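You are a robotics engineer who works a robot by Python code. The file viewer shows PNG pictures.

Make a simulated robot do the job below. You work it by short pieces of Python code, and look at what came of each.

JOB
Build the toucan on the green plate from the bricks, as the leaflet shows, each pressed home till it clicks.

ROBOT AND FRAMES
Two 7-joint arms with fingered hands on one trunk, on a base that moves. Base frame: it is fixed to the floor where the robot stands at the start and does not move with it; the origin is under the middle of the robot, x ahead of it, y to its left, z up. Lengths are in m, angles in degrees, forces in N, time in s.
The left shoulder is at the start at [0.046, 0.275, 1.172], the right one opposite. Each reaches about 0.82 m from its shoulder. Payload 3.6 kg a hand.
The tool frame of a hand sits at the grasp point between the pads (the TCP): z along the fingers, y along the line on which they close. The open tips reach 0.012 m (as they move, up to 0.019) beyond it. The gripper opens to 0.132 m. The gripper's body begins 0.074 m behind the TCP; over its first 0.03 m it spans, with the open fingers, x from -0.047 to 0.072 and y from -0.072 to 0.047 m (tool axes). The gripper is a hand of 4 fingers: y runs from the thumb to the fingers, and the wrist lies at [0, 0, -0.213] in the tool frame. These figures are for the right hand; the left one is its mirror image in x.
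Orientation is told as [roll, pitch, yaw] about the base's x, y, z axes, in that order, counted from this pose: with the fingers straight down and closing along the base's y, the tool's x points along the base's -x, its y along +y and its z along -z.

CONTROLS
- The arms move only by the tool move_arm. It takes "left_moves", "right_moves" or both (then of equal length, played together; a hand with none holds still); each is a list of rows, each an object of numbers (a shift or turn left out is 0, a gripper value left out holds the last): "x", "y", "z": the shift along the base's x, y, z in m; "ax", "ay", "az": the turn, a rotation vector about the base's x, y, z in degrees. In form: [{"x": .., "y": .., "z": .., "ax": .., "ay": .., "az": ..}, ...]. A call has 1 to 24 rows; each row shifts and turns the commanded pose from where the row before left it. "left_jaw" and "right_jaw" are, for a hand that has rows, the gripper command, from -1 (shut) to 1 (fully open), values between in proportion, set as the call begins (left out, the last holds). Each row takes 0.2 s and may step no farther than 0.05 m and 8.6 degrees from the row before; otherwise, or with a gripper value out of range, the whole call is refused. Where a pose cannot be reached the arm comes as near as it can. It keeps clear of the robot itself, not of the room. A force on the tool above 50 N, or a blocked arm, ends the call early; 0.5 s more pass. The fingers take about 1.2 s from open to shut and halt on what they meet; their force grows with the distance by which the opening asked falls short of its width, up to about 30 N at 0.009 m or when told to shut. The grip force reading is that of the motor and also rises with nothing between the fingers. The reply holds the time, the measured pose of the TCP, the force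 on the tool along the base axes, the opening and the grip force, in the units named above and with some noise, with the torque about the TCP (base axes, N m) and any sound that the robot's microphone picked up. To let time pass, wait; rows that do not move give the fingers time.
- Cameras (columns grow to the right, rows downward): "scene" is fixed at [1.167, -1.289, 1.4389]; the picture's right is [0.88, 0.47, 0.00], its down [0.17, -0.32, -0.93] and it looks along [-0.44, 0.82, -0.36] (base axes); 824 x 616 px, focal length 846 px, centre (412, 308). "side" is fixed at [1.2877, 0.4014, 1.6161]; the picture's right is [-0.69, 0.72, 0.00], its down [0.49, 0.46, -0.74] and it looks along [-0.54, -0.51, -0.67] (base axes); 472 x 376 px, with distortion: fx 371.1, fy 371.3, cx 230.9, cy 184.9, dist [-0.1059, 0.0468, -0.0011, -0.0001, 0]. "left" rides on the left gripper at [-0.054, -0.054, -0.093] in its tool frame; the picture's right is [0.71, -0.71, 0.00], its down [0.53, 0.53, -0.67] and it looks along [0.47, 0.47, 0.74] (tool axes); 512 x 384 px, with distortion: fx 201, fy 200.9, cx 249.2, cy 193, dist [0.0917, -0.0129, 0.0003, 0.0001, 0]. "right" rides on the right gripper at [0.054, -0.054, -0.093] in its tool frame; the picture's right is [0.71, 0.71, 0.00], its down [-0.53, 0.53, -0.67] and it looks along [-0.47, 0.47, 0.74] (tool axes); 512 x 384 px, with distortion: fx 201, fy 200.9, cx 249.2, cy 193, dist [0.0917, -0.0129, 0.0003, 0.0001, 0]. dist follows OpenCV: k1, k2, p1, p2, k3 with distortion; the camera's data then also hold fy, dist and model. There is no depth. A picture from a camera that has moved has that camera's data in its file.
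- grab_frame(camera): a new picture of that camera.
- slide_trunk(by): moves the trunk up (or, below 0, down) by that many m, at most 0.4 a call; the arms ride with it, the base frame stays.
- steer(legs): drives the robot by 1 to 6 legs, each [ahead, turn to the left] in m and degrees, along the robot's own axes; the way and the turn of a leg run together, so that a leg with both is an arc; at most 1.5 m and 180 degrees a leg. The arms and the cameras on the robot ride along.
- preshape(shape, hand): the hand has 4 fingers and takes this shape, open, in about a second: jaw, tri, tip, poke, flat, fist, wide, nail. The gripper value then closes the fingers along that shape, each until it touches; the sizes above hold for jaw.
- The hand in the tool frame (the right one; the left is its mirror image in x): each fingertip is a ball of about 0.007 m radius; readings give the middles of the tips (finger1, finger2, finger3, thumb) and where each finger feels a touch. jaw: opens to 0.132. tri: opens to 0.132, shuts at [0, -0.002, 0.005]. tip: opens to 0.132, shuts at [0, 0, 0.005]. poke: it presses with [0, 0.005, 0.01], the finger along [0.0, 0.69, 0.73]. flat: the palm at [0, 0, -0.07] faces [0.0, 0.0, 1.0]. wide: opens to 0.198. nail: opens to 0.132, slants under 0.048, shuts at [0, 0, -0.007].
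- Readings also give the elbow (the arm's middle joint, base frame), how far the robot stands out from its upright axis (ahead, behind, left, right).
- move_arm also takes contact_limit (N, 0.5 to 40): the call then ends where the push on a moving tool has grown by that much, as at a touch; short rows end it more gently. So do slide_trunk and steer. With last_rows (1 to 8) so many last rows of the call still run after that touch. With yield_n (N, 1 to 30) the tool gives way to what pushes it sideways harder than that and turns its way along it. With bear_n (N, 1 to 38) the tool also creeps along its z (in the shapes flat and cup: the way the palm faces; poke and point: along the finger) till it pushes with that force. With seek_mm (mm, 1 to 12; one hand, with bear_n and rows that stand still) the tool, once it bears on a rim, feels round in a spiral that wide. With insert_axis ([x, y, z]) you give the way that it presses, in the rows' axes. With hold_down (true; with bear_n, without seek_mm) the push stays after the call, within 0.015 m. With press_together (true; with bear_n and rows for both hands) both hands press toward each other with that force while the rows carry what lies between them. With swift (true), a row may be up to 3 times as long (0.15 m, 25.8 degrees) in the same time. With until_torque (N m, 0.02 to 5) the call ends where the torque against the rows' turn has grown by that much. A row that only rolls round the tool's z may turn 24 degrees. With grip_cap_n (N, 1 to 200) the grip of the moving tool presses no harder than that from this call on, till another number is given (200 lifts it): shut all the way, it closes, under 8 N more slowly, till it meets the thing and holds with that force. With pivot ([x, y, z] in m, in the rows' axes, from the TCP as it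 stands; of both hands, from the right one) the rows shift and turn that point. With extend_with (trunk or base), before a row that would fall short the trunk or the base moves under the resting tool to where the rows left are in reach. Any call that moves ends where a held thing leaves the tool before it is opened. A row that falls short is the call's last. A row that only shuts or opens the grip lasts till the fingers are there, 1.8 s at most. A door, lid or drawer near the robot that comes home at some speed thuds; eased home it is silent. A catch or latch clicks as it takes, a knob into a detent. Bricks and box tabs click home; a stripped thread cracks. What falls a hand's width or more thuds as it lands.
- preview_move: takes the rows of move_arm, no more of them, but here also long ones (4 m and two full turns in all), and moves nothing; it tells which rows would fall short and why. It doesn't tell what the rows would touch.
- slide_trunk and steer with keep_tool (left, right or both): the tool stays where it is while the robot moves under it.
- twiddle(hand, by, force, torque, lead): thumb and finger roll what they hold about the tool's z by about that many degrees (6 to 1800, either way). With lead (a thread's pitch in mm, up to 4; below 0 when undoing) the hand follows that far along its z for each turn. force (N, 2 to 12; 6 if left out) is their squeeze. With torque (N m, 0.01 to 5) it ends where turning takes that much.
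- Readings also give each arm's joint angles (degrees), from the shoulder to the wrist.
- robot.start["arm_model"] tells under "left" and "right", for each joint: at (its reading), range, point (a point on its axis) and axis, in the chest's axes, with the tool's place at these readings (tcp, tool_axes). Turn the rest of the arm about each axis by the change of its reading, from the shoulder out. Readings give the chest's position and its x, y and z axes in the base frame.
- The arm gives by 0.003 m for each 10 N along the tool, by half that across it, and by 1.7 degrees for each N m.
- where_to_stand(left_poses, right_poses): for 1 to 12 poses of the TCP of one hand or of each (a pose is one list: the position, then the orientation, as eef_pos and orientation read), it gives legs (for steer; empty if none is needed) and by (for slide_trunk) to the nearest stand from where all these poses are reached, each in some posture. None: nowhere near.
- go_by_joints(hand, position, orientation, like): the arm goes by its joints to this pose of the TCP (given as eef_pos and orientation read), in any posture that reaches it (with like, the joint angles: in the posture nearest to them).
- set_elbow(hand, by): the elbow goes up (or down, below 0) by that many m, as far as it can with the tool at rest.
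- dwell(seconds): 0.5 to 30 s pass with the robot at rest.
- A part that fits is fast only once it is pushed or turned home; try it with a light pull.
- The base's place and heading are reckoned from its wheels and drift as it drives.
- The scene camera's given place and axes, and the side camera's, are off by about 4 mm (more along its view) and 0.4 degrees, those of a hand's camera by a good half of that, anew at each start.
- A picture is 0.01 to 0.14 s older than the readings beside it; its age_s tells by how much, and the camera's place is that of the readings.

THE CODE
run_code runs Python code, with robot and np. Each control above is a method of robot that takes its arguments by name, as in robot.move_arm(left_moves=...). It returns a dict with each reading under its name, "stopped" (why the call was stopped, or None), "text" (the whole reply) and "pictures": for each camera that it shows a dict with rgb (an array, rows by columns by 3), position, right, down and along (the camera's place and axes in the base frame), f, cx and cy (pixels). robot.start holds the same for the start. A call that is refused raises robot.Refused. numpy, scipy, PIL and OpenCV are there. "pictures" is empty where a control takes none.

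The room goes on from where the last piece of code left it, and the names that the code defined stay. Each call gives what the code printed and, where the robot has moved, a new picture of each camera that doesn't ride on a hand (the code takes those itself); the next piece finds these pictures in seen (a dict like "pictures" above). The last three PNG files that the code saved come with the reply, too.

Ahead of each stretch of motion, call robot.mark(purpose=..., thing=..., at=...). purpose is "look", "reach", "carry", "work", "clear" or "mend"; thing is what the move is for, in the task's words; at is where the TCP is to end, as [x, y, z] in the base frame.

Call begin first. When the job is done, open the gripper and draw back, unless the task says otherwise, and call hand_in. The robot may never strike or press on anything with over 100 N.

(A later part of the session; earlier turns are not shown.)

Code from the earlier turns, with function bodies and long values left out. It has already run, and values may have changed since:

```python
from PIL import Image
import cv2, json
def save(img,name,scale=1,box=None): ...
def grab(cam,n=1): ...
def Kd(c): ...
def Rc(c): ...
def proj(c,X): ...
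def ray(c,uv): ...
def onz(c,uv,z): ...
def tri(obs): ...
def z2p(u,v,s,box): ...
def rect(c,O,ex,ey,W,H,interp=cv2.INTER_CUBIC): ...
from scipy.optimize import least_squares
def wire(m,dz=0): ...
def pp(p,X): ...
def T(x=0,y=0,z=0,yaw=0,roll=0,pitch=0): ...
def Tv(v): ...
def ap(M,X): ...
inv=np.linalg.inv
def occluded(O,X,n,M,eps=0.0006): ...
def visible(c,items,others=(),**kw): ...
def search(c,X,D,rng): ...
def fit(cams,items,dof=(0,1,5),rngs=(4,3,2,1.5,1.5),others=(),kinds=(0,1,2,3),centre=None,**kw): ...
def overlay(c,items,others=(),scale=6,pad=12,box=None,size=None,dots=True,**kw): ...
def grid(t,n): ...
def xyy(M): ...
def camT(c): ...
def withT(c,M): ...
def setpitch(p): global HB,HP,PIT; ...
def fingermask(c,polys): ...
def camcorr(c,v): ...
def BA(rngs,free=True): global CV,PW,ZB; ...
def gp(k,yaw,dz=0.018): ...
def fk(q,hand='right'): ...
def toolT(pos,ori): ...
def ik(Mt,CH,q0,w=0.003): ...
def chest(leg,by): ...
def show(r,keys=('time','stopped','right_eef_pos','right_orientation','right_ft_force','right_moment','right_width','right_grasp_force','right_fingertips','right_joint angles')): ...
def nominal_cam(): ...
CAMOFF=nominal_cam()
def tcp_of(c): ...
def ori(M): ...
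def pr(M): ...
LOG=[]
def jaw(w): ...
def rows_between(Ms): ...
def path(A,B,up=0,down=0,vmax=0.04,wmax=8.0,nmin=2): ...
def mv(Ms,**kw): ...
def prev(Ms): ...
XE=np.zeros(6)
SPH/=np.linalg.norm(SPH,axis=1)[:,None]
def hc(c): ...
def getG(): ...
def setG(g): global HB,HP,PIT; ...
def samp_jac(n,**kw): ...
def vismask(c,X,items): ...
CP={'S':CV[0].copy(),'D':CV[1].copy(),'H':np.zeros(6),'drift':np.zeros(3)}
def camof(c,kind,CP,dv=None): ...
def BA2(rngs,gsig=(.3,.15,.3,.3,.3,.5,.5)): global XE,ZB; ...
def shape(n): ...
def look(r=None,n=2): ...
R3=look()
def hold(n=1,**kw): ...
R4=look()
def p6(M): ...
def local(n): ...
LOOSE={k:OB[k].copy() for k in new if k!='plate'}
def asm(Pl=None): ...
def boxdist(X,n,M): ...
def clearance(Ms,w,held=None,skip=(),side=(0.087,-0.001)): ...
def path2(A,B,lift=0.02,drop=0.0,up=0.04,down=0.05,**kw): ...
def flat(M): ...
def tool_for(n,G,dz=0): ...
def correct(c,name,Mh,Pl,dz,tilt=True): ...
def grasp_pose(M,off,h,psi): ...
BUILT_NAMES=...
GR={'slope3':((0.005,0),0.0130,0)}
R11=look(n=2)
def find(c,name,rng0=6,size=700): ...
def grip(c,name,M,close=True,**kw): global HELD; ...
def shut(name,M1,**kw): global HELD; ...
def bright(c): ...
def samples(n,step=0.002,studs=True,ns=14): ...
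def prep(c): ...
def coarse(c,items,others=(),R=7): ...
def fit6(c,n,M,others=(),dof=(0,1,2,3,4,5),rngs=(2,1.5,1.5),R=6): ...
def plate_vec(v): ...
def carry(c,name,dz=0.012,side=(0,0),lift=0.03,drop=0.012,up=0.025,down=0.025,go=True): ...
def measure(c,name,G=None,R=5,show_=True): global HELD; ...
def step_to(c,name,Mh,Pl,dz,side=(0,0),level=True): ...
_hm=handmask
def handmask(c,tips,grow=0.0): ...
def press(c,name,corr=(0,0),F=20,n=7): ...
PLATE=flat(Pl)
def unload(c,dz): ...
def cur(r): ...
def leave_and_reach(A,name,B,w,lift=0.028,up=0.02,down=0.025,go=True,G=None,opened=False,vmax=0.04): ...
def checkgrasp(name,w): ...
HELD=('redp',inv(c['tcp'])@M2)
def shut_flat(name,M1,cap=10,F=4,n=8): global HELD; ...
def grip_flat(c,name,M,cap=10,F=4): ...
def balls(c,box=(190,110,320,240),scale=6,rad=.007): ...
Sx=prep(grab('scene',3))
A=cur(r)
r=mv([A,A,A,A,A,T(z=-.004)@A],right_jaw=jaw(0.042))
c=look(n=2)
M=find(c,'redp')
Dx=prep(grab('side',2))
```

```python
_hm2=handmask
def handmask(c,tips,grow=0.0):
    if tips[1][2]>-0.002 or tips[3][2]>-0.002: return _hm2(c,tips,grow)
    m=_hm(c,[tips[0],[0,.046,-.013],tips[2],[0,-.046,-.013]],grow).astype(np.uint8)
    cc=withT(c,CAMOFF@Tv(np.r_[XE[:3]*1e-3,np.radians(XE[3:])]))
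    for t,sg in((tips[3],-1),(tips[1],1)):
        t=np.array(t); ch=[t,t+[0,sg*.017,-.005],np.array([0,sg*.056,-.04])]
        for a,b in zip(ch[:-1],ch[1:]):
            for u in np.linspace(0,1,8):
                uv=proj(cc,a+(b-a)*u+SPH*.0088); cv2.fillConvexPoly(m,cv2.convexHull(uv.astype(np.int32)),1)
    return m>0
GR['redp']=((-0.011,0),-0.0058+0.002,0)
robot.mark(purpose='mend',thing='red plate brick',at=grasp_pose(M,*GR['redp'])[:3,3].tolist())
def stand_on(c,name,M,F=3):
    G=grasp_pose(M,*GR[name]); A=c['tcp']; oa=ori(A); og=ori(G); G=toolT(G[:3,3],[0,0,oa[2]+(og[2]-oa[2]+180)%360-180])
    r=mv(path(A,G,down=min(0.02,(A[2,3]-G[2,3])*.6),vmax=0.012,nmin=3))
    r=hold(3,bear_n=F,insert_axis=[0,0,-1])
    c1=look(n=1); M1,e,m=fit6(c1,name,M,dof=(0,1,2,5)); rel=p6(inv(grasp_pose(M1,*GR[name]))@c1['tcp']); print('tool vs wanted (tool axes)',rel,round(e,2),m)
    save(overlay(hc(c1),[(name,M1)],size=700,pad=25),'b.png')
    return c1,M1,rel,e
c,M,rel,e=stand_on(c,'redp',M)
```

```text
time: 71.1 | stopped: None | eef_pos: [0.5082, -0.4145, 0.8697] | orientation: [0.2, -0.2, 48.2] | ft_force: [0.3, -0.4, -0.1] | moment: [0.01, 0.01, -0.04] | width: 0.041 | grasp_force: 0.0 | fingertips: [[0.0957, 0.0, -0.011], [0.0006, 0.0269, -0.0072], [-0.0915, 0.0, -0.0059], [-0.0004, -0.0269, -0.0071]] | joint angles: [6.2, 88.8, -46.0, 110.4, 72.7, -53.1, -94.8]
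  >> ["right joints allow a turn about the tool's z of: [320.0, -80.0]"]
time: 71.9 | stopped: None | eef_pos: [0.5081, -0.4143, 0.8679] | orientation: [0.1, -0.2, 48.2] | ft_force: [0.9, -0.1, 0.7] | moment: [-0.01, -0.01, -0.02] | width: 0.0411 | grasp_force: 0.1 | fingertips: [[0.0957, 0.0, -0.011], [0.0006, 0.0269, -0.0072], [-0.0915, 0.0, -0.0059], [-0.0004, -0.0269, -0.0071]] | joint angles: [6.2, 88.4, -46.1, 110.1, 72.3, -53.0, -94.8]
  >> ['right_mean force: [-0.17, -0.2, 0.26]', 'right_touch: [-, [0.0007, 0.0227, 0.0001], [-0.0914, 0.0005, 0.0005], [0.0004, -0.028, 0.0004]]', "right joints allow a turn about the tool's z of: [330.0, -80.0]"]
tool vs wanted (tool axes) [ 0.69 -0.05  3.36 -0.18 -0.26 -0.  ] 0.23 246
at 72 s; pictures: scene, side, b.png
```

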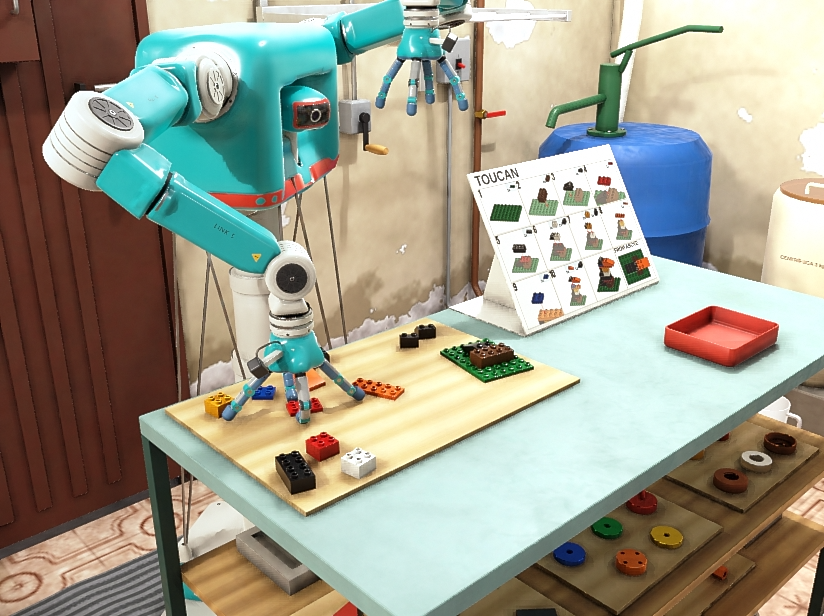

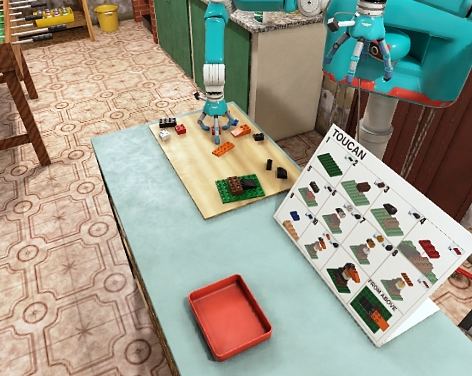

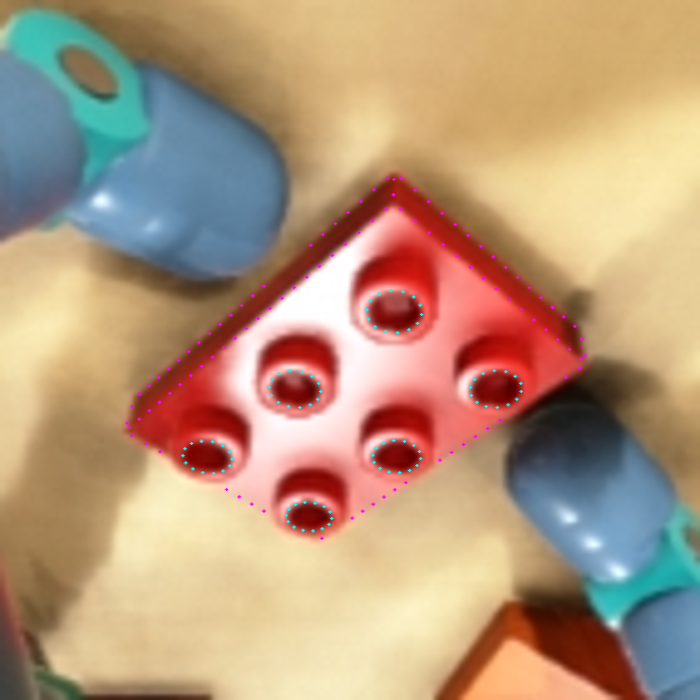

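```python
c,M=shut_flat('redp',M,cap=7,F=3,n=8)
```

```text
time: 74.2 | stopped: None | eef_pos: [0.5077, -0.4146, 0.8691] | orientation: [0.1, -0.3, 48.2] | ft_force: [-0.1, 0.1, 4.6] | moment: [-0.05, 0.03, -0.01] | width: 0.0272 | grasp_force: 7.0 | fingertips: [[0.0908, 0.0005, -0.0033], [-0.0004, 0.0188, -0.0067], [-0.0896, -0.0003, -0.0042], [-0.0002, -0.0208, -0.0074]] | joint angles: [6.2, 88.6, -46.0, 110.2, 72.5, -53.0, -94.9]
  >> ['right_mean force: [0.01, 0.03, 4.15]', 'right_touch: [[0.0912, -0.0007, 0.0022], [0.0005, 0.0149, -0.0039], [-0.09, 0.0001, 0.0009], [0.0004, -0.0174, -0.004]]', "right joints allow a turn about the tool's z of: [320.0, -80.0]"]
in hand [11.52 -0.67  0.1  -0.51  0.95  0.08] 0.21 187
at 74 s; pictures: scene, side, a.png
```

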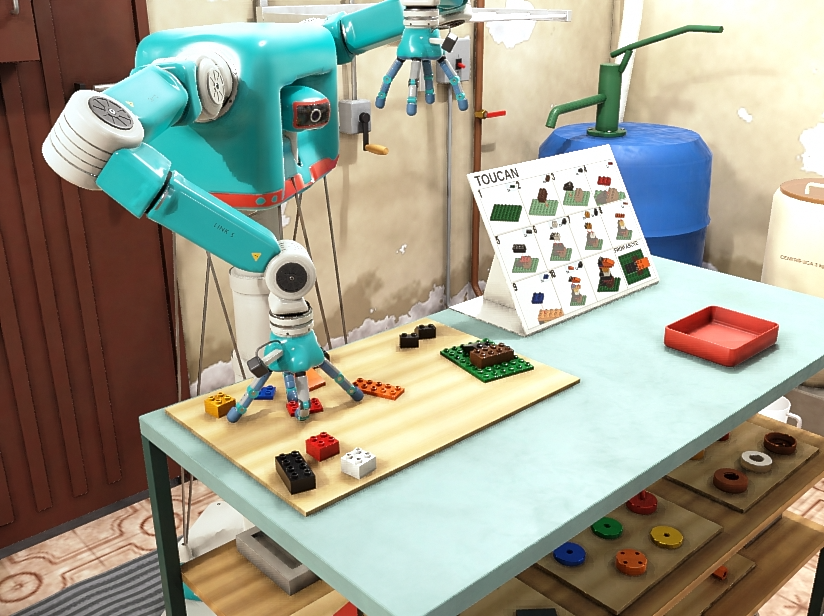

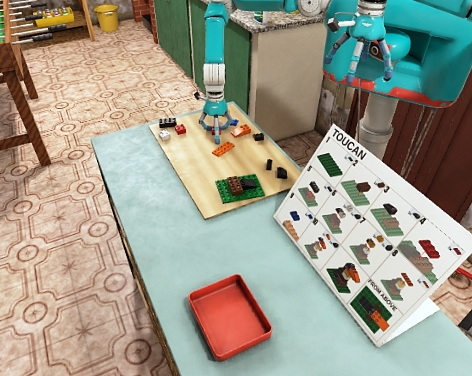

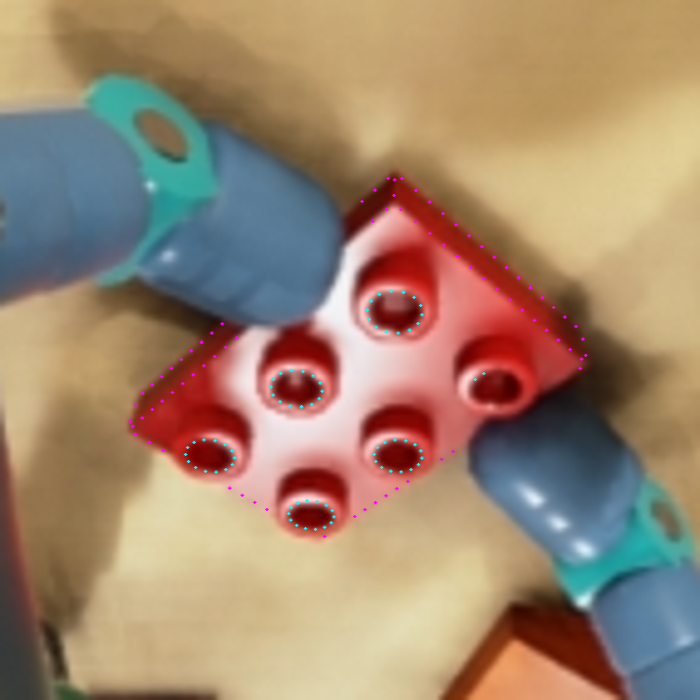

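```python
robot.mark(purpose='carry',thing='red plate brick',at=tool_for('redp',HELD[1])[:3,3].tolist())
A=c['tcp']; r=mv([A]+[T(z=z)@A for z in(.006,.014,.022,.030)])
c=look(n=2); M2,e,m=fit6(c,'redp',c['tcp']@HELD[1]); HELD=('redp',inv(c['tcp'])@M2); print(p6(np.diag([-1,1,-1,1])@HELD[1]),e,m)
save(overlay(hc(c),[('redp',M2)],size=700,pad=25),'a.png')
```

```text
time: 75.5 | stopped: None | eef_pos: [0.5093, -0.4121, 0.8971] | orientation: [0.1, -0.2, 48.2] | ft_force: [-0.8, -0.2, -0.8] | moment: [0.01, -0.04, -0.01] | width: 0.0258 | grasp_force: 7.0 | fingertips: [[0.0799, 0.0002, 0.0018], [-0.0004, 0.0188, -0.0067], [-0.0829, 0.0002, 0.001], [-0.0002, -0.0208, -0.0074]] | joint angles: [6.4, 93.1, -44.4, 114.0, 75.9, -53.7, -94.4]
  >> ['right_touch: [-, [-0.0003, 0.0147, -0.001], -, [-0.0005, -0.0168, -0.001]]', "right joints allow a turn about the tool's z of: [270.0, -80.0]"]
[11.62 -0.53 -2.63  0.4   1.81  0.  ] 0.24990849190977218 200
at 75 s; pictures: scene, side, a.png
```

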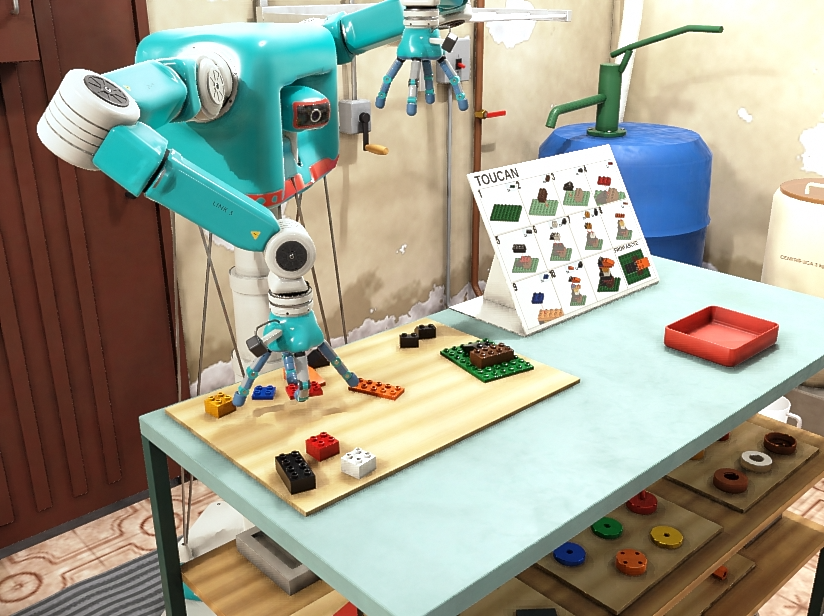

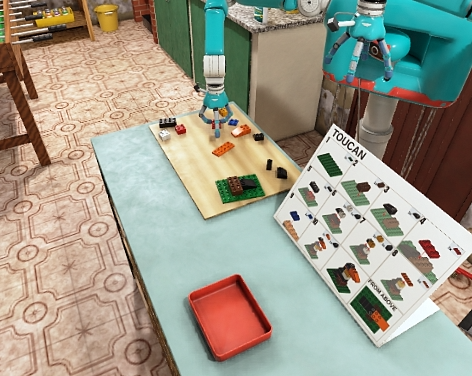

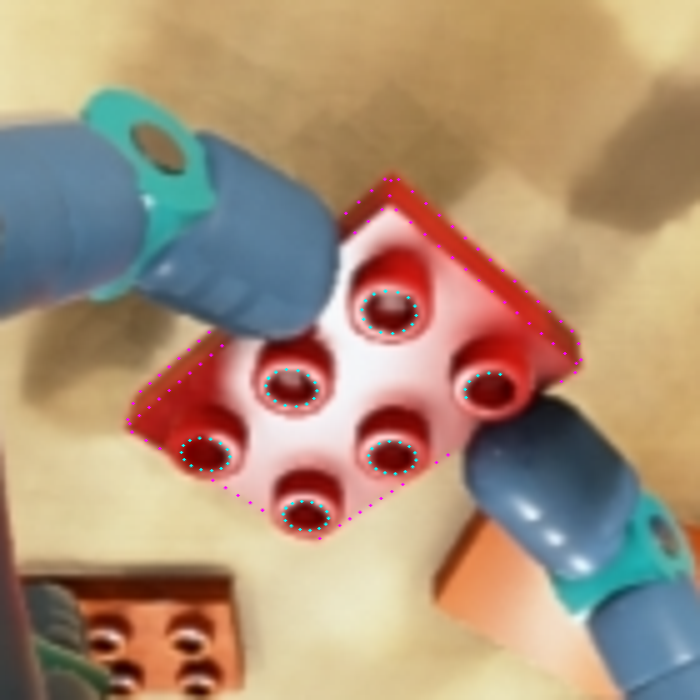

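```python
def carry(c,name,dz=0.012,side=(0,0),lift=0.03,drop=0.012,up=0.025,down=0.025,go=True,vmax=0.04,wmax=8):
    G=HELD[1]; seat=tool_for(name,G); o=ori(seat); S=toolT(seat[:3,3],[0,0,o[2]]); S[:3,3]+=(PLATE@local(name))[:3,3]-(S@G)[:3,3]
    B=T(*plate_vec([side[0],side[1],dz]))@S
    Ms=path2(c['tcp'],B,lift=lift,drop=drop,up=up,down=down,vmax=vmax,wmax=wmax); print('rows',len(Ms)-1,pr(B)); clearance(Ms,0.03,HELD,side=(.077,.004))
    if not go: prev(Ms); return
    robot.mark(purpose='carry',thing=BUILT_NAMES[name],at=S[:3,3].tolist())
    mv(Ms); return look(n=3)
c0=c
c=carry(c0,'redp',dz=0.012,lift=0,drop=0,up=0.025,down=0.04,vmax=0.03)
Mh,Pl=measure(c,'redp')
```

```text
rows 13 [  0.6828  -0.1336   0.9089   0.       0.     -31.2959]
clearances <12mm: ['pinch-brown -0.5', 'held-brown 7.5', 'pinch-slope3 0.8', 'held-slope3 8.6']
time: 78.6 | stopped: None | eef_pos: [0.6795, -0.1344, 0.9075] | orientation: [0.2, 0.2, -31.5] | ft_force: [-1.1, -0.8, 0.1] | moment: [0.0, -0.04, 0.03] | width: 0.0253 | grasp_force: 7.2 | fingertips: [[0.0747, 0.0005, 0.0047], [-0.0004, 0.0188, -0.0067], [-0.0766, -0.0008, 0.0042], [-0.0003, -0.0199, -0.0075]] | joint angles: [46.0, 40.4, -46.8, 79.0, 60.1, -88.9, -6.4]
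  >> ['right_touch: [-, [-0.0003, 0.0156, -0.0014], -, [0.0003, -0.0169, -0.0013]]', "right joints allow a turn about the tool's z of: [230.0, -170.0]"]
dof 4 plate [ 684.75 -137.68  867.93    0.      0.    -31.45] 0.34 614 | held vs seat [-2.47  0.09 11.67 -1.08  2.13 -0.33]
dof 6 plate [ 684.77 -137.69  867.96    0.02   -0.17  -31.47] 0.35 616 | held vs seat [-2.38  0.09 11.62 -1.1   2.31 -0.31]
held in hand [10.92 -1.01 -2.15 -1.06  1.83 -0.21] 0.3 198
at 79 s; pictures: scene, side, a.png
```

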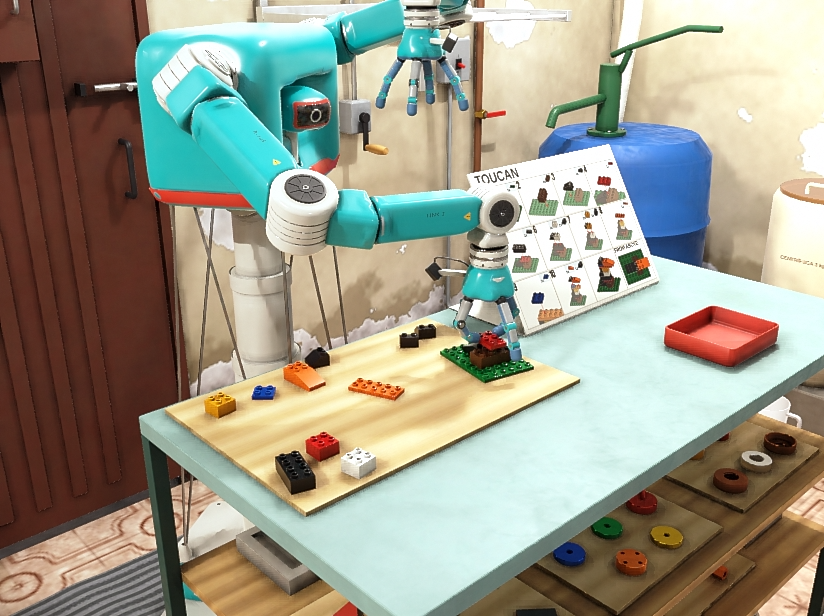

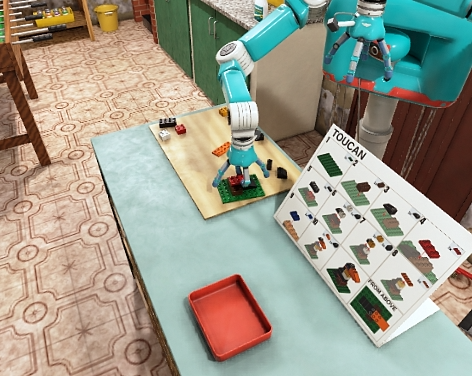

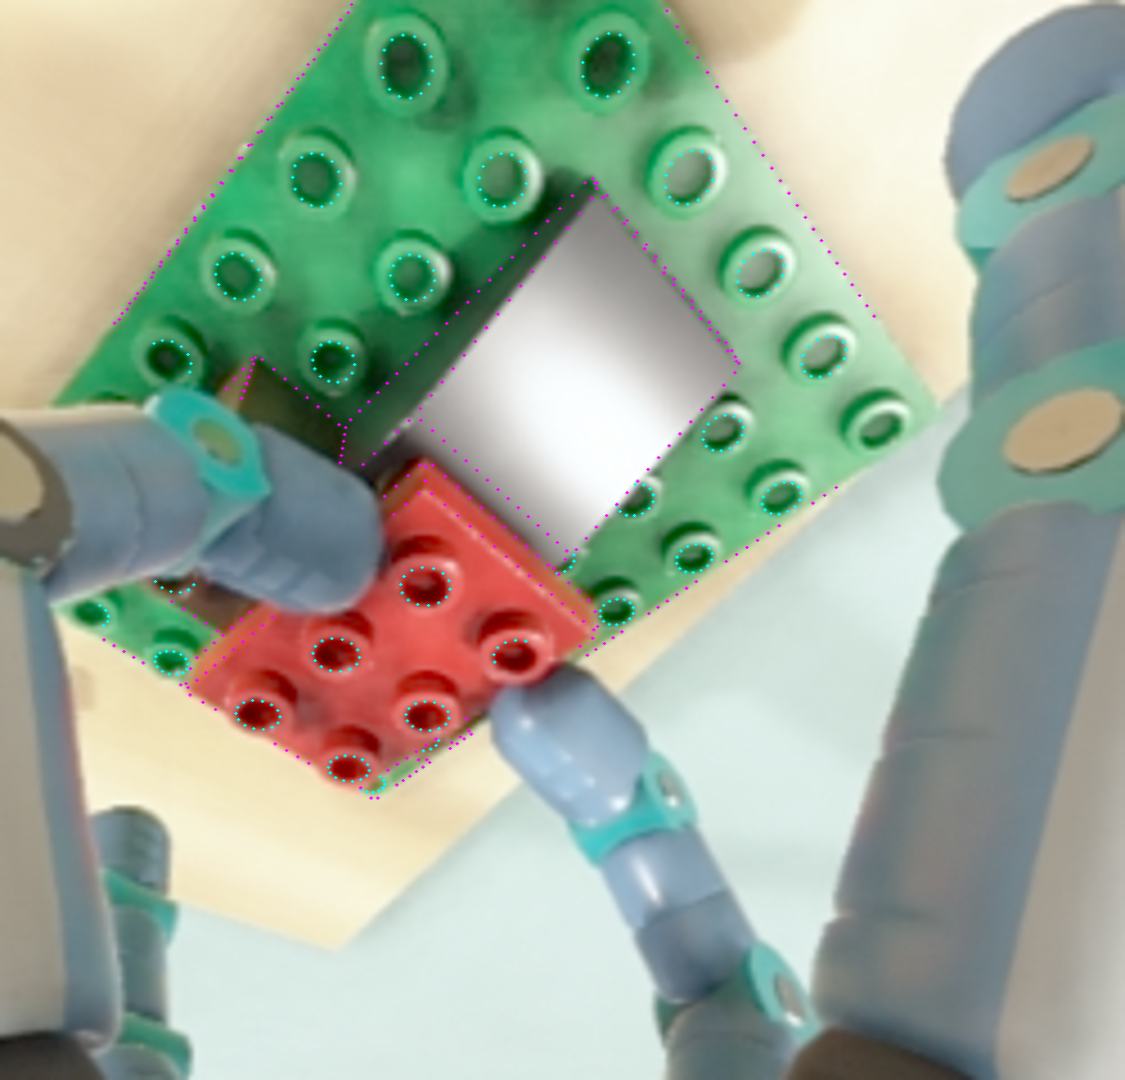

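```python
B=step_to(c,'redp',Mh,Pl,0.0063,side=(-0.0002,-0.0002)); print(pr(B)-pr(c['tcp']))
PLATE=flat(Pl)
r=mv(path(c['tcp'],B,down=0.003,nmin=3))
c=look(n=2); Mh,Pl=measure(c,'redp',R=2)
```

```text
[ 0.0017 -0.0014 -0.0054  0.0158 -0.2999  0.31  ]
time: 79.5 | stopped: None | eef_pos: [0.6835, -0.1357, 0.9012] | orientation: [0.0, -0.2, -31.2] | ft_force: [-0.7, -0.2, 0.3] | moment: [0.01, 0.0, -0.01] | width: 0.0253 | grasp_force: 7.8 | fingertips: [[0.0747, 0.0005, 0.0047], [-0.0004, 0.0188, -0.0067], [-0.0766, -0.0008, 0.0042], [-0.0003, -0.0199, -0.0075]] | joint angles: [46.1, 39.9, -47.2, 77.4, 59.6, -88.2, -7.5]
  >> ['right_touch: [-, [-0.0004, 0.0143, -0.0011], -, [0.0001, -0.0176, -0.0009]]', "right joints allow a turn about the tool's z of: [230.0, -170.0]"]
dof 4 plate [ 685.45 -137.48  869.25    0.      0.    -31.13] 0.32 603 | held vs seat [ 1.33  0.22  6.27 -0.33  1.67  0.03]
dof 6 plate [ 685.46 -137.48  869.24    0.01   -0.04  -31.14] 0.32 606 | held vs seat [ 1.34  0.22  6.27 -0.33  1.71  0.04]
held in hand [10.76 -1.   -1.79 -0.14  1.73 -0.04] 0.34 197
at 80 s; pictures: scene, side, a.png
```

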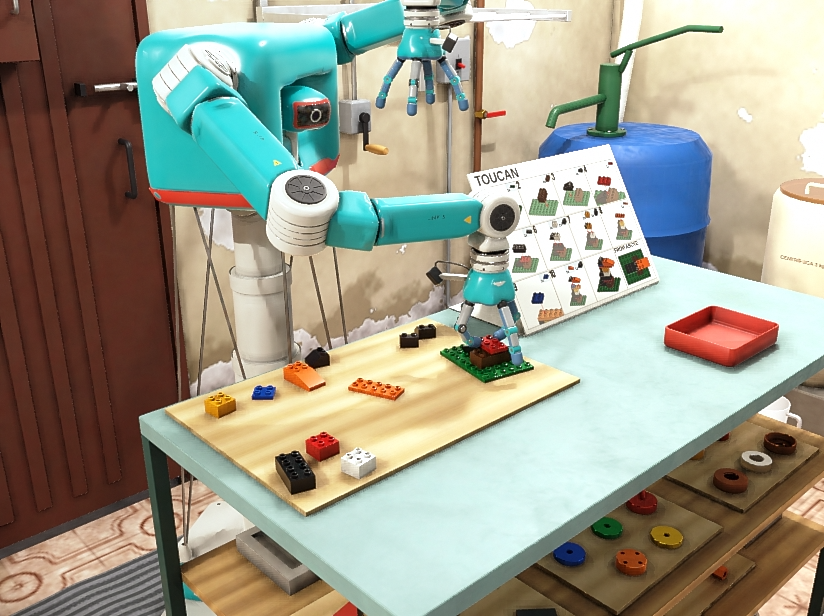

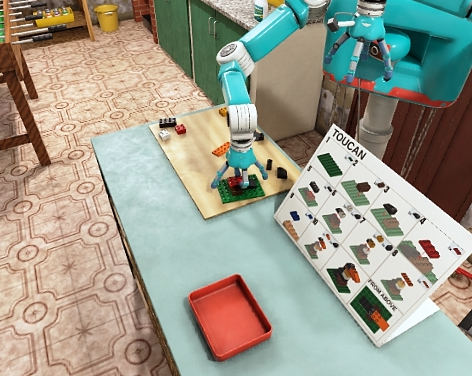

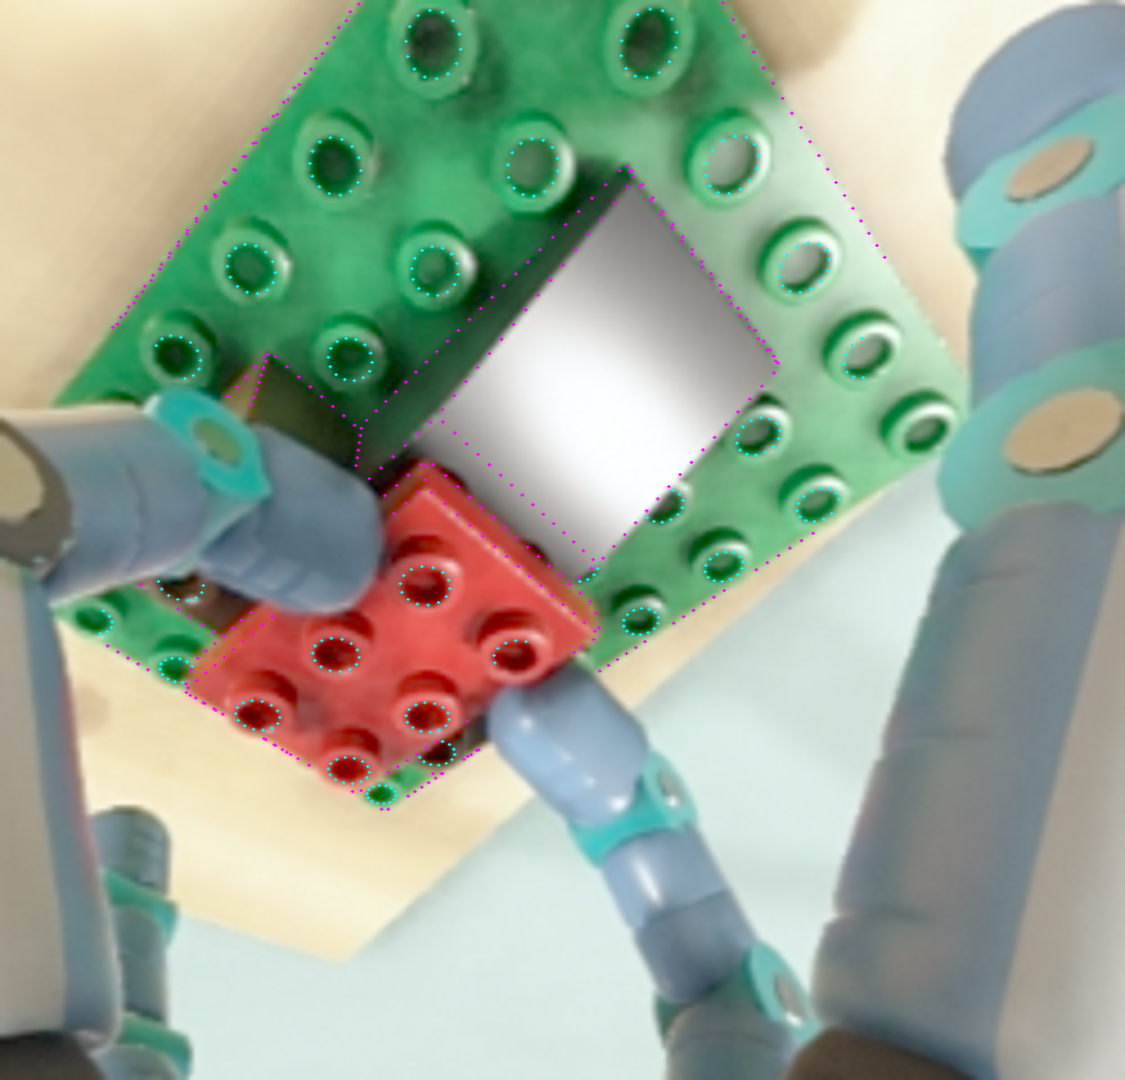

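```python
B=step_to(c,'redp',Mh,Pl,0.0055,side=(0,0)); PLATE=flat(Pl)
r=mv(path(c['tcp'],B,nmin=1))
c=look(n=2); Mh,Pl=measure(c,'redp',R=2,show_=False)
rel=p6(inv(Pl@local('redp'))@Mh)
if np.abs(rel[:2]).max()<0.9:
    r,c=press(c,'redp',(-rel[0]*.0007,-rel[1]*.0007),F=7,n=5); Mh,Pl=measure(c,'redp',R=4)
```

```text
time: 80.0 | stopped: None | eef_pos: [0.6821, -0.1351, 0.9016] | orientation: [0.0, -0.2, -31.2] | ft_force: [0.1, -0.8, 0.5] | moment: [-0.02, -0.02, 0.01] | width: 0.0253 | grasp_force: 7.1 | fingertips: [[0.0747, 0.0005, 0.0047], [-0.0004, 0.0188, -0.0067], [-0.0766, -0.0008, 0.0042], [-0.0003, -0.0199, -0.0075]] | joint angles: [45.9, 40.0, -47.2, 77.8, 59.5, -88.1, -7.2]
  >> ['right_touch: [-, [0.0004, 0.0153, -0.0004], -, [-0.0003, -0.0155, -0.001]]', "right joints allow a turn about the tool's z of: [230.0, -170.0]"]
dof 4 plate [ 685.05 -136.33  868.1     0.      0.    -31.29] 0.35 609 | held vs seat [ 0.23 -0.27  5.69 -1.1  -0.2  -0.26]
dof 6 plate [ 685.04 -136.32  868.1    -0.      0.03  -31.28] 0.35 609 | held vs seat [ 0.21 -0.27  5.69 -1.09 -0.23 -0.26]
held in hand [11.12 -1.06 -1.71 -0.99 -0.2  -0.32] 0.33 203
time: 81.2 | stopped: None | eef_pos: [0.682, -0.1361, 0.9008] | orientation: [0.1, -0.3, -31.2] | ft_force: [-0.6, 0.3, 6.4] | moment: [-0.01, 0.0, 0.0] | width: 0.0263 | grasp_force: 6.8 | fingertips: [[0.0747, 0.0005, 0.0047], [-0.0004, 0.0188, -0.0067], [-0.0766, -0.0008, 0.0042], [-0.0003, -0.0199, -0.0075]] | joint angles: [45.9, 39.9, -47.3, 77.6, 59.4, -87.9, -7.4]
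  >> ['right_mean force: [-0.88, -0.59, 6.57]', 'right_touch: [-, [-0.0003, 0.0148, -0.0008], -, [0.0004, -0.0171, -0.0003]]', "right joints allow a turn about the tool's z of: [230.0, -170.0]"]
dof 4 plate [ 684.88 -137.53  867.33    0.      0.    -31.35] 0.38 594 | held vs seat [ 0.14 -0.14  5.76  0.16 -0.28 -0.  ]
dof 6 plate [ 684.91 -137.5   867.29    0.15   -0.05  -31.35] 0.38 595 | held vs seat [ 0.16 -0.1   5.8   0.02 -0.24  0.  ]
held in hand [11.07 -0.86 -1.13  0.09 -0.14 -0.07] 0.33 199
at 81 s; pictures: scene, side, a.png
```

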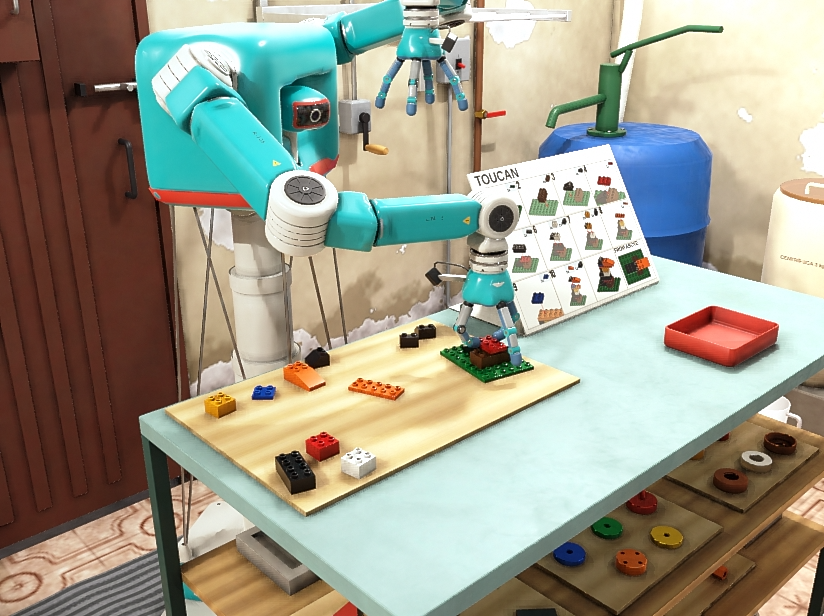

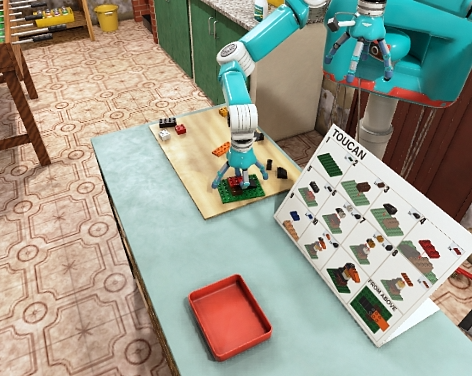

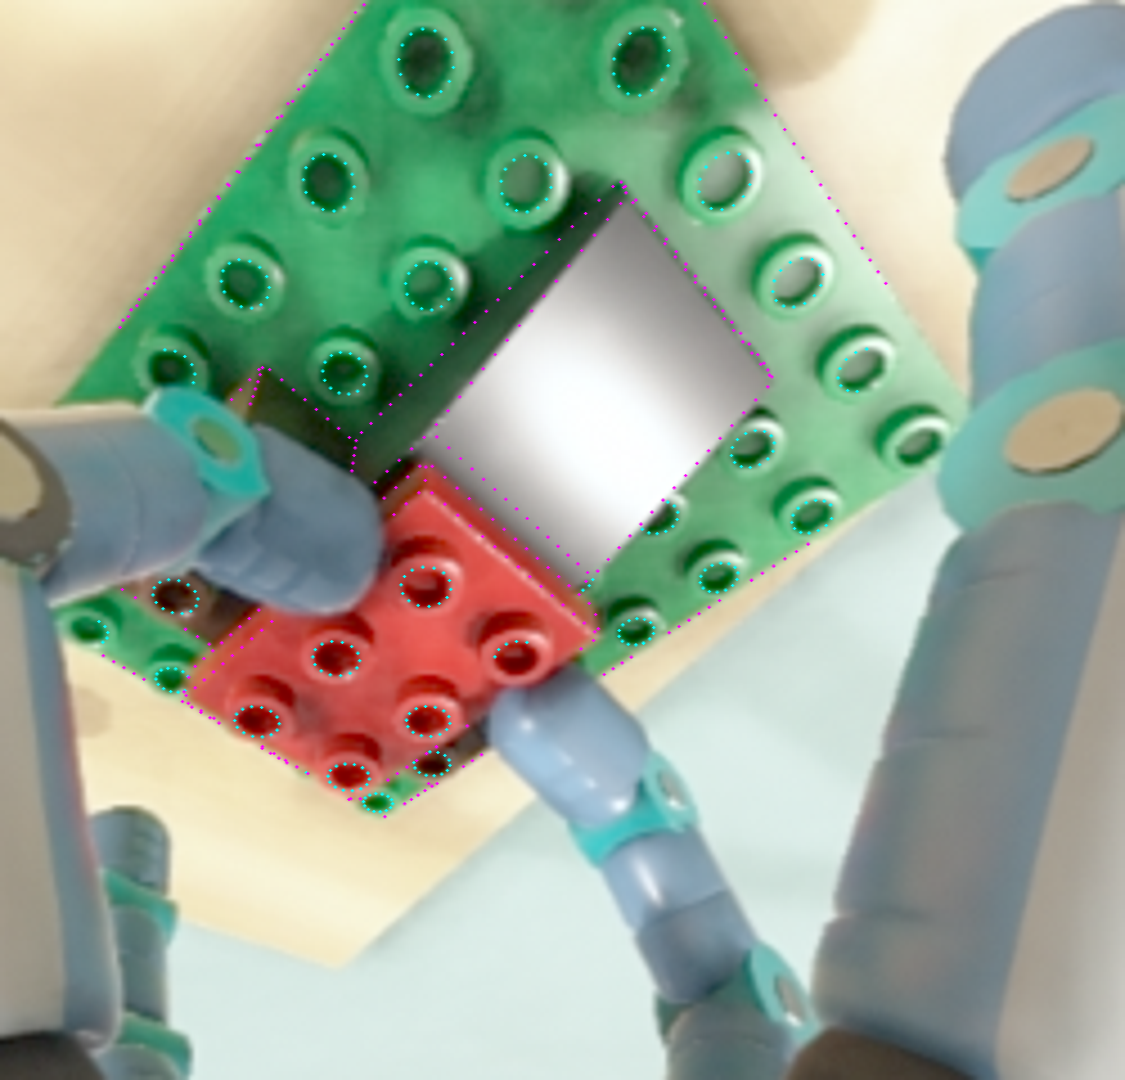

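```python
cR=c; MhR=Mh; PlR=Pl
Sx=prep(grab('scene',4)); sc=camcorr(Sx,CP['S'])
D,e,m=fit([sc],asm(flat(Pl)),dof=(0,1,2,5),others=[('redp',Mh)],rngs=(3,2,1.5,1.2),studs=False); Ps=D@flat(Pl); print(p6(Ps),e,m)
rel=inv(Pl)@Mh; o=ap(inv(Pl),hc(c)['position']); v=ap(rel,[0,0,.008])-o; v/=-v[2]
for d in(0,.7,1.4,2.1):
    M_=Ps@T(*(v*d*1e-3))@rel; X,Dd,k=visible(sc,[('redp',M_)],asm(Ps),studs=False); q,nn,w=search(sc,X,Dd,2); res=((proj(sc,X)-q)*nn).sum(1); print(d,p6(inv(Ps@local('redp'))@M_)[:3],np.average(np.minimum(res**2,1),weights=w).round(3))
box=[455,322,525,382]
save(np.hstack([overlay(bright(sc),asm(Ps)+[('redp',Ps@rel)],box=box,scale=12,studs=False),overlay(bright(sc),asm(Ps),box=box,scale=12,dots=False)]),'a.png')
# per-brick heights in the hand picture
for n_ in('plate','brown','slope3'):
    oth=[(k,M_) for k,M_ in asm(Pl) if k!=n_]+[('redp',Mh)]
    M_,e,m=fit6(c,n_,Pl@local(n_),others=oth,dof=(0,1,2),R=0); print(n_,p6(inv(Pl@local(n_))@M_),round(e,2),m)
```

```text
[ 680.42 -130.74  866.2     0.      0.    -31.19] 0.24359963236232948 340
0 [ 0.16 -0.1   5.8 ] 0.63
0.7 [0.68 0.33 5.1 ] 0.476
1.4 [1.2  0.76 4.4 ] 0.233
2.1 [1.72 1.18 3.7 ] 0.217
plate [ 0.04  0.07 -0.15 -0.    0.   -0.  ] 0.37 481
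brown [-0.05 -0.13  0.25 -0.    0.   -0.  ] 0.32 64
slope3 [-0.29 -0.61  1.55 -0.    0.   -0.  ] 0.25 142
at 81 s; pictures: a.png
```

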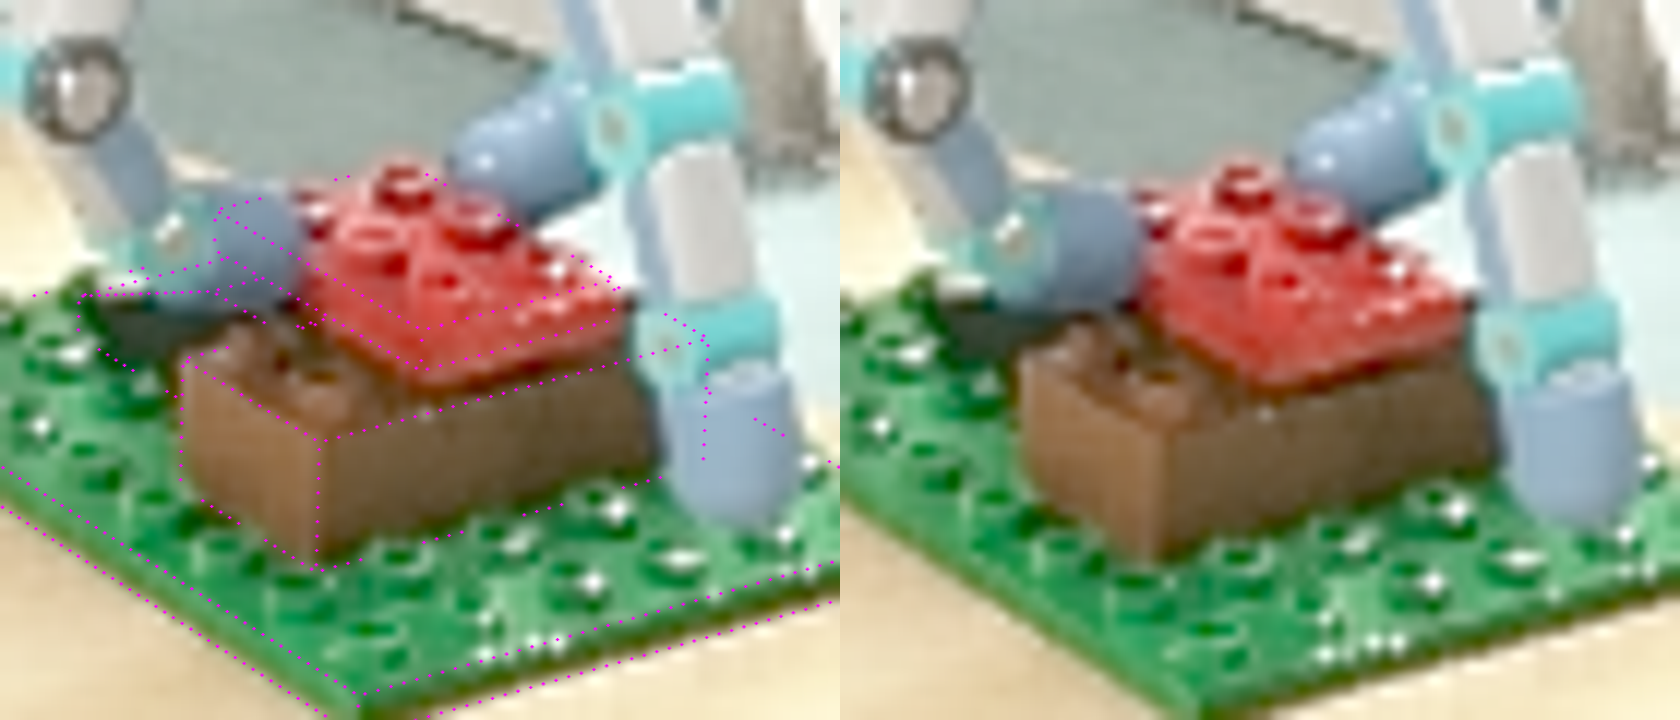

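```python
def jointfit(name,views,rel,rngs=(2,1.5,1.2),zfix=None,verbose=True,tiltsig=1.5):
    """views: list of (cam, plate pose seen in that cam, weight). rel: held brick in seat frame. Edge inset of the held brick is free per view."""
    L=local(name); Pls=[v[1].copy() for v in views]; rel=rel.copy(); ins=np.zeros(len(views)); dsi=0
    P,Tn,kd,J=samp_jac(name,step=0.0012); Jg=J[:,:,2].copy(); Jg[kd==2]=0; Js=J[:,:,4]
    for rng in rngs:
        obs=[]
        for i,(c,_,wv) in enumerate(views):
            hand=c['f']<300; Mh=Pls[i]@L@rel; items=asm(Pls[i])+[(name,Mh)]
            Xl=P+Jg*ins[i]*1e-3; ok=vismask(c,ap(Mh,P),items)&((kd!=2)|hand)
            a=(Xl[ok],Jg[ok],Js[ok])+search(c,ap(Mh,Xl[ok]),Tn[ok]@Mh[:3,:3].T,rng)
            X,D,k=visible(c,asm(Pls[i]),[(name,Mh)],step=0.0015,studs=hand); b=(ap(inv(Pls[i]@L),X),)+search(c,X,D,rng); obs.append((a,b))
        U=lambda v:Tv(np.r_[v[:3]*1e-3,np.radians(v[3:6])]); r0=p6(rel)
        def res(p):
            R=rel@U(p[:6]); out=[]
            for i,((Xl,Jg_,Js_,q,nn,w),(Xb,qb,nb,wb)) in enumerate(obs):
                c,_,wv=views[i]; pv=p[7+7*i:14+7*i]; S=Pls[i]@L@U(pv)
                out+=[((proj(c,ap(S@R,Xl+Jg_*pv[6]*1e-3+Js_*p[6]*1e-3))-q)*nn).sum(1)*w*wv,((proj(c,ap(S,Xb))-qb)*nb).sum(1)*wb*wv]
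            r=np.concatenate(out); r=np.sign(r)*np.sqrt(np.log1p((r/.35)**2))
            pri=[p[:3]*.1,(p[3:5]+r0[3:5])/tiltsig*2,[p[6]*2]]
            for i in range(len(views)):
                pv=p[7+7*i:14+7*i]; far=views[i][0]['f']>300; pri+=[pv[:3]*(.5 if far else .05),pv[3:6]*(20 if far else 3),[(pv[6]+ins[i])*(8 if far else 2)]]
            if zfix is not None: pri.append([(R[2,3]*1e3-zfix)*100])
            return np.r_[r,np.concatenate(pri)]
        f=least_squares(res,np.zeros(7+7*len(views)),max_nfev=15); p=f.x; rel=rel@U(p[:6])
        for i in range(len(views)): pv=p[7+7*i:14+7*i]; Pls[i]=Pls[i]@L@U(pv)@inv(L); ins[i]+=pv[6]
    if verbose: print('joint',len(views),'zfix',zfix,p6(rel),'inset',ins.round(2),'cost',round(f.cost,1))
    return rel,Pls
rel0=inv(Pl@local('redp'))@Mh
jointfit('redp',[(hc(c),Pl,1)],rel0)
jointfit('redp',[(hc(c),Pl,1),(sc,Ps,1)],rel0)
jointfit('redp',[(hc(c),Pl,1),(sc,Ps,1)],T(.001,.0007,-.0014)@rel0)
for z in(3.3,4.5,5.5): jointfit('redp',[(hc(c),Pl,1),(sc,Ps,1)],T(*(v*(5.8-z)*1e-3))@rel0,zfix=z)
```

```text
joint 1 zfix None [ 0.8   0.45  4.82  0.04 -0.41 -0.1 ] inset [-0.19] cost 214.0
joint 2 zfix None [ 1.21  0.75  4.22  0.05 -0.27 -0.15] inset [-0.28 -0.12] cost 356.5
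joint 2 zfix None [ 1.21  0.75  4.22  0.05 -0.27 -0.15] inset [-0.28 -0.12] cost 357.4
joint 2 zfix 3.3 [ 1.82  1.3   3.3   0.24 -1.17 -0.37] inset [-0.36  0.03] cost 380.5
joint 2 zfix 4.5 [ 1.02  0.59  4.5  -0.02  0.   -0.06] inset [-0.25 -0.18] cost 362.9
joint 2 zfix 5.5 [ 0.37  0.06  5.5  -0.02  0.27  0.01] inset [-0.13 -0.37] cost 400.2
at 81 s; pictures: none, as the robot has not moved
```

```python
def scene_view(Pl,name,Mh,n=3):
    sc=camcorr(prep(grab('scene',n)),CP['S']); P0=flat(Pl); P0[2,3]=0.8695; oth=[(name,P0@inv(Pl)@Mh)] if name else []
    P0=coarse(sc,asm(P0),oth,3)@P0
    D,e,m=fit([sc],asm(P0),dof=(0,1,5),others=oth,rngs=(2,1.5,1.2),studs=False); return sc,D@P0
def measure2(c,name,R=3,show_=True,zfix=None):
    global PLATE,HELD
    Mh,Pl=measure(c,name,R=R,show_=False); rel0=inv(Pl@local(name))@Mh
    sc,Ps=scene_view(Pl,name,Mh)
    rel1,Pls=jointfit(name,[(hc(c),Pl,1)],rel0,rngs=(2,1.5))
    rel,Pls=jointfit(name,[(hc(c),Pls[0],1),(sc,Ps,1)],rel1,zfix=zfix)
    Pl=Pls[0]; Mh=Pl@local(name)@rel; HELD=(name,inv(c['tcp'])@Mh); PLATE=flat(Pl); print('in hand (joint)',p6(np.diag([-1,1,-1,1])@HELD[1]),'plate in scene',p6(Pls[1]))
    if show_:
        u=proj(sc,(Pls[1]@local(name))[:3,3])[0].astype(int)
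        save(np.hstack([overlay(bright(hc(c)),asm(Pl)+[(name,Mh)],box=[160,70,380,290],size=880,step=0.002),overlay(bright(sc),asm(Pls[1])+[(name,Pls[1]@local(name)@rel)],box=[u[0]-40,u[1]-40,u[0]+40,u[1]+40],size=880,studs=False)]),'a.png')
    return Mh,Pl,p6(rel)
A=c['tcp']; d=plate_vec([-.0011,-.00065,0])
robot.mark(purpose='work',thing='red plate brick',at=(T(*d)@A)[:3,3].tolist())
r=mv([A,T(z=.004)@A,T(d[0],d[1],.0045)@A])
c=look(n=2); Mh,Pl,rel=measure2(c,'redp',R=2)
```

```text
time: 81.9 | stopped: None | eef_pos: [0.6813, -0.1363, 0.9017] | orientation: [0.0, -0.2, -31.2] | ft_force: [0.2, 0.1, 0.0] | moment: [0.02, 0.0, 0.0] | width: 0.0253 | grasp_force: 7.0 | fingertips: [[0.0747, 0.0005, 0.0047], [-0.0004, 0.0188, -0.0067], [-0.0766, -0.0008, 0.0042], [-0.0003, -0.0199, -0.0075]] | joint angles: [45.7, 40.2, -47.1, 78.3, 59.6, -88.3, -7.1]
  >> ['right_touch: [-, [-0.0005, 0.0152, -0.0018], -, [-0.0002, -0.0167, -0.0006]]', "right joints allow a turn about the tool's z of: [230.0, -170.0]"]
dof 4 plate [ 684.89 -137.8   869.55    0.      0.    -31.23] 0.33 609 | held vs seat [-0.49 -1.79  6.67 -1.    0.14 -0.17]
dof 6 plate [ 684.92 -137.77  869.51    0.14   -0.03  -31.23] 0.33 609 | held vs seat [-0.48 -1.74  6.71 -1.15  0.17 -0.17]
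held in hand [10.97 -0.98 -1.52 -0.97  0.2  -0.25] 0.29 202
joint 1 zfix None [-0.22 -1.48  6.34 -0.74  0.   -0.12] inset [-0.07] cost 240.2
joint 2 zfix None [ 0.8  -0.62  4.89 -0.44 -0.19 -0.21] inset [-0.29 -0.23] cost 372.3
in hand (joint) [12.23  0.14 -3.27 -0.28 -0.21 -0.29] plate in scene [ 680.44 -130.59  866.01   -0.11   -0.01  -31.34]
at 82 s; pictures: scene, side, a.png
```

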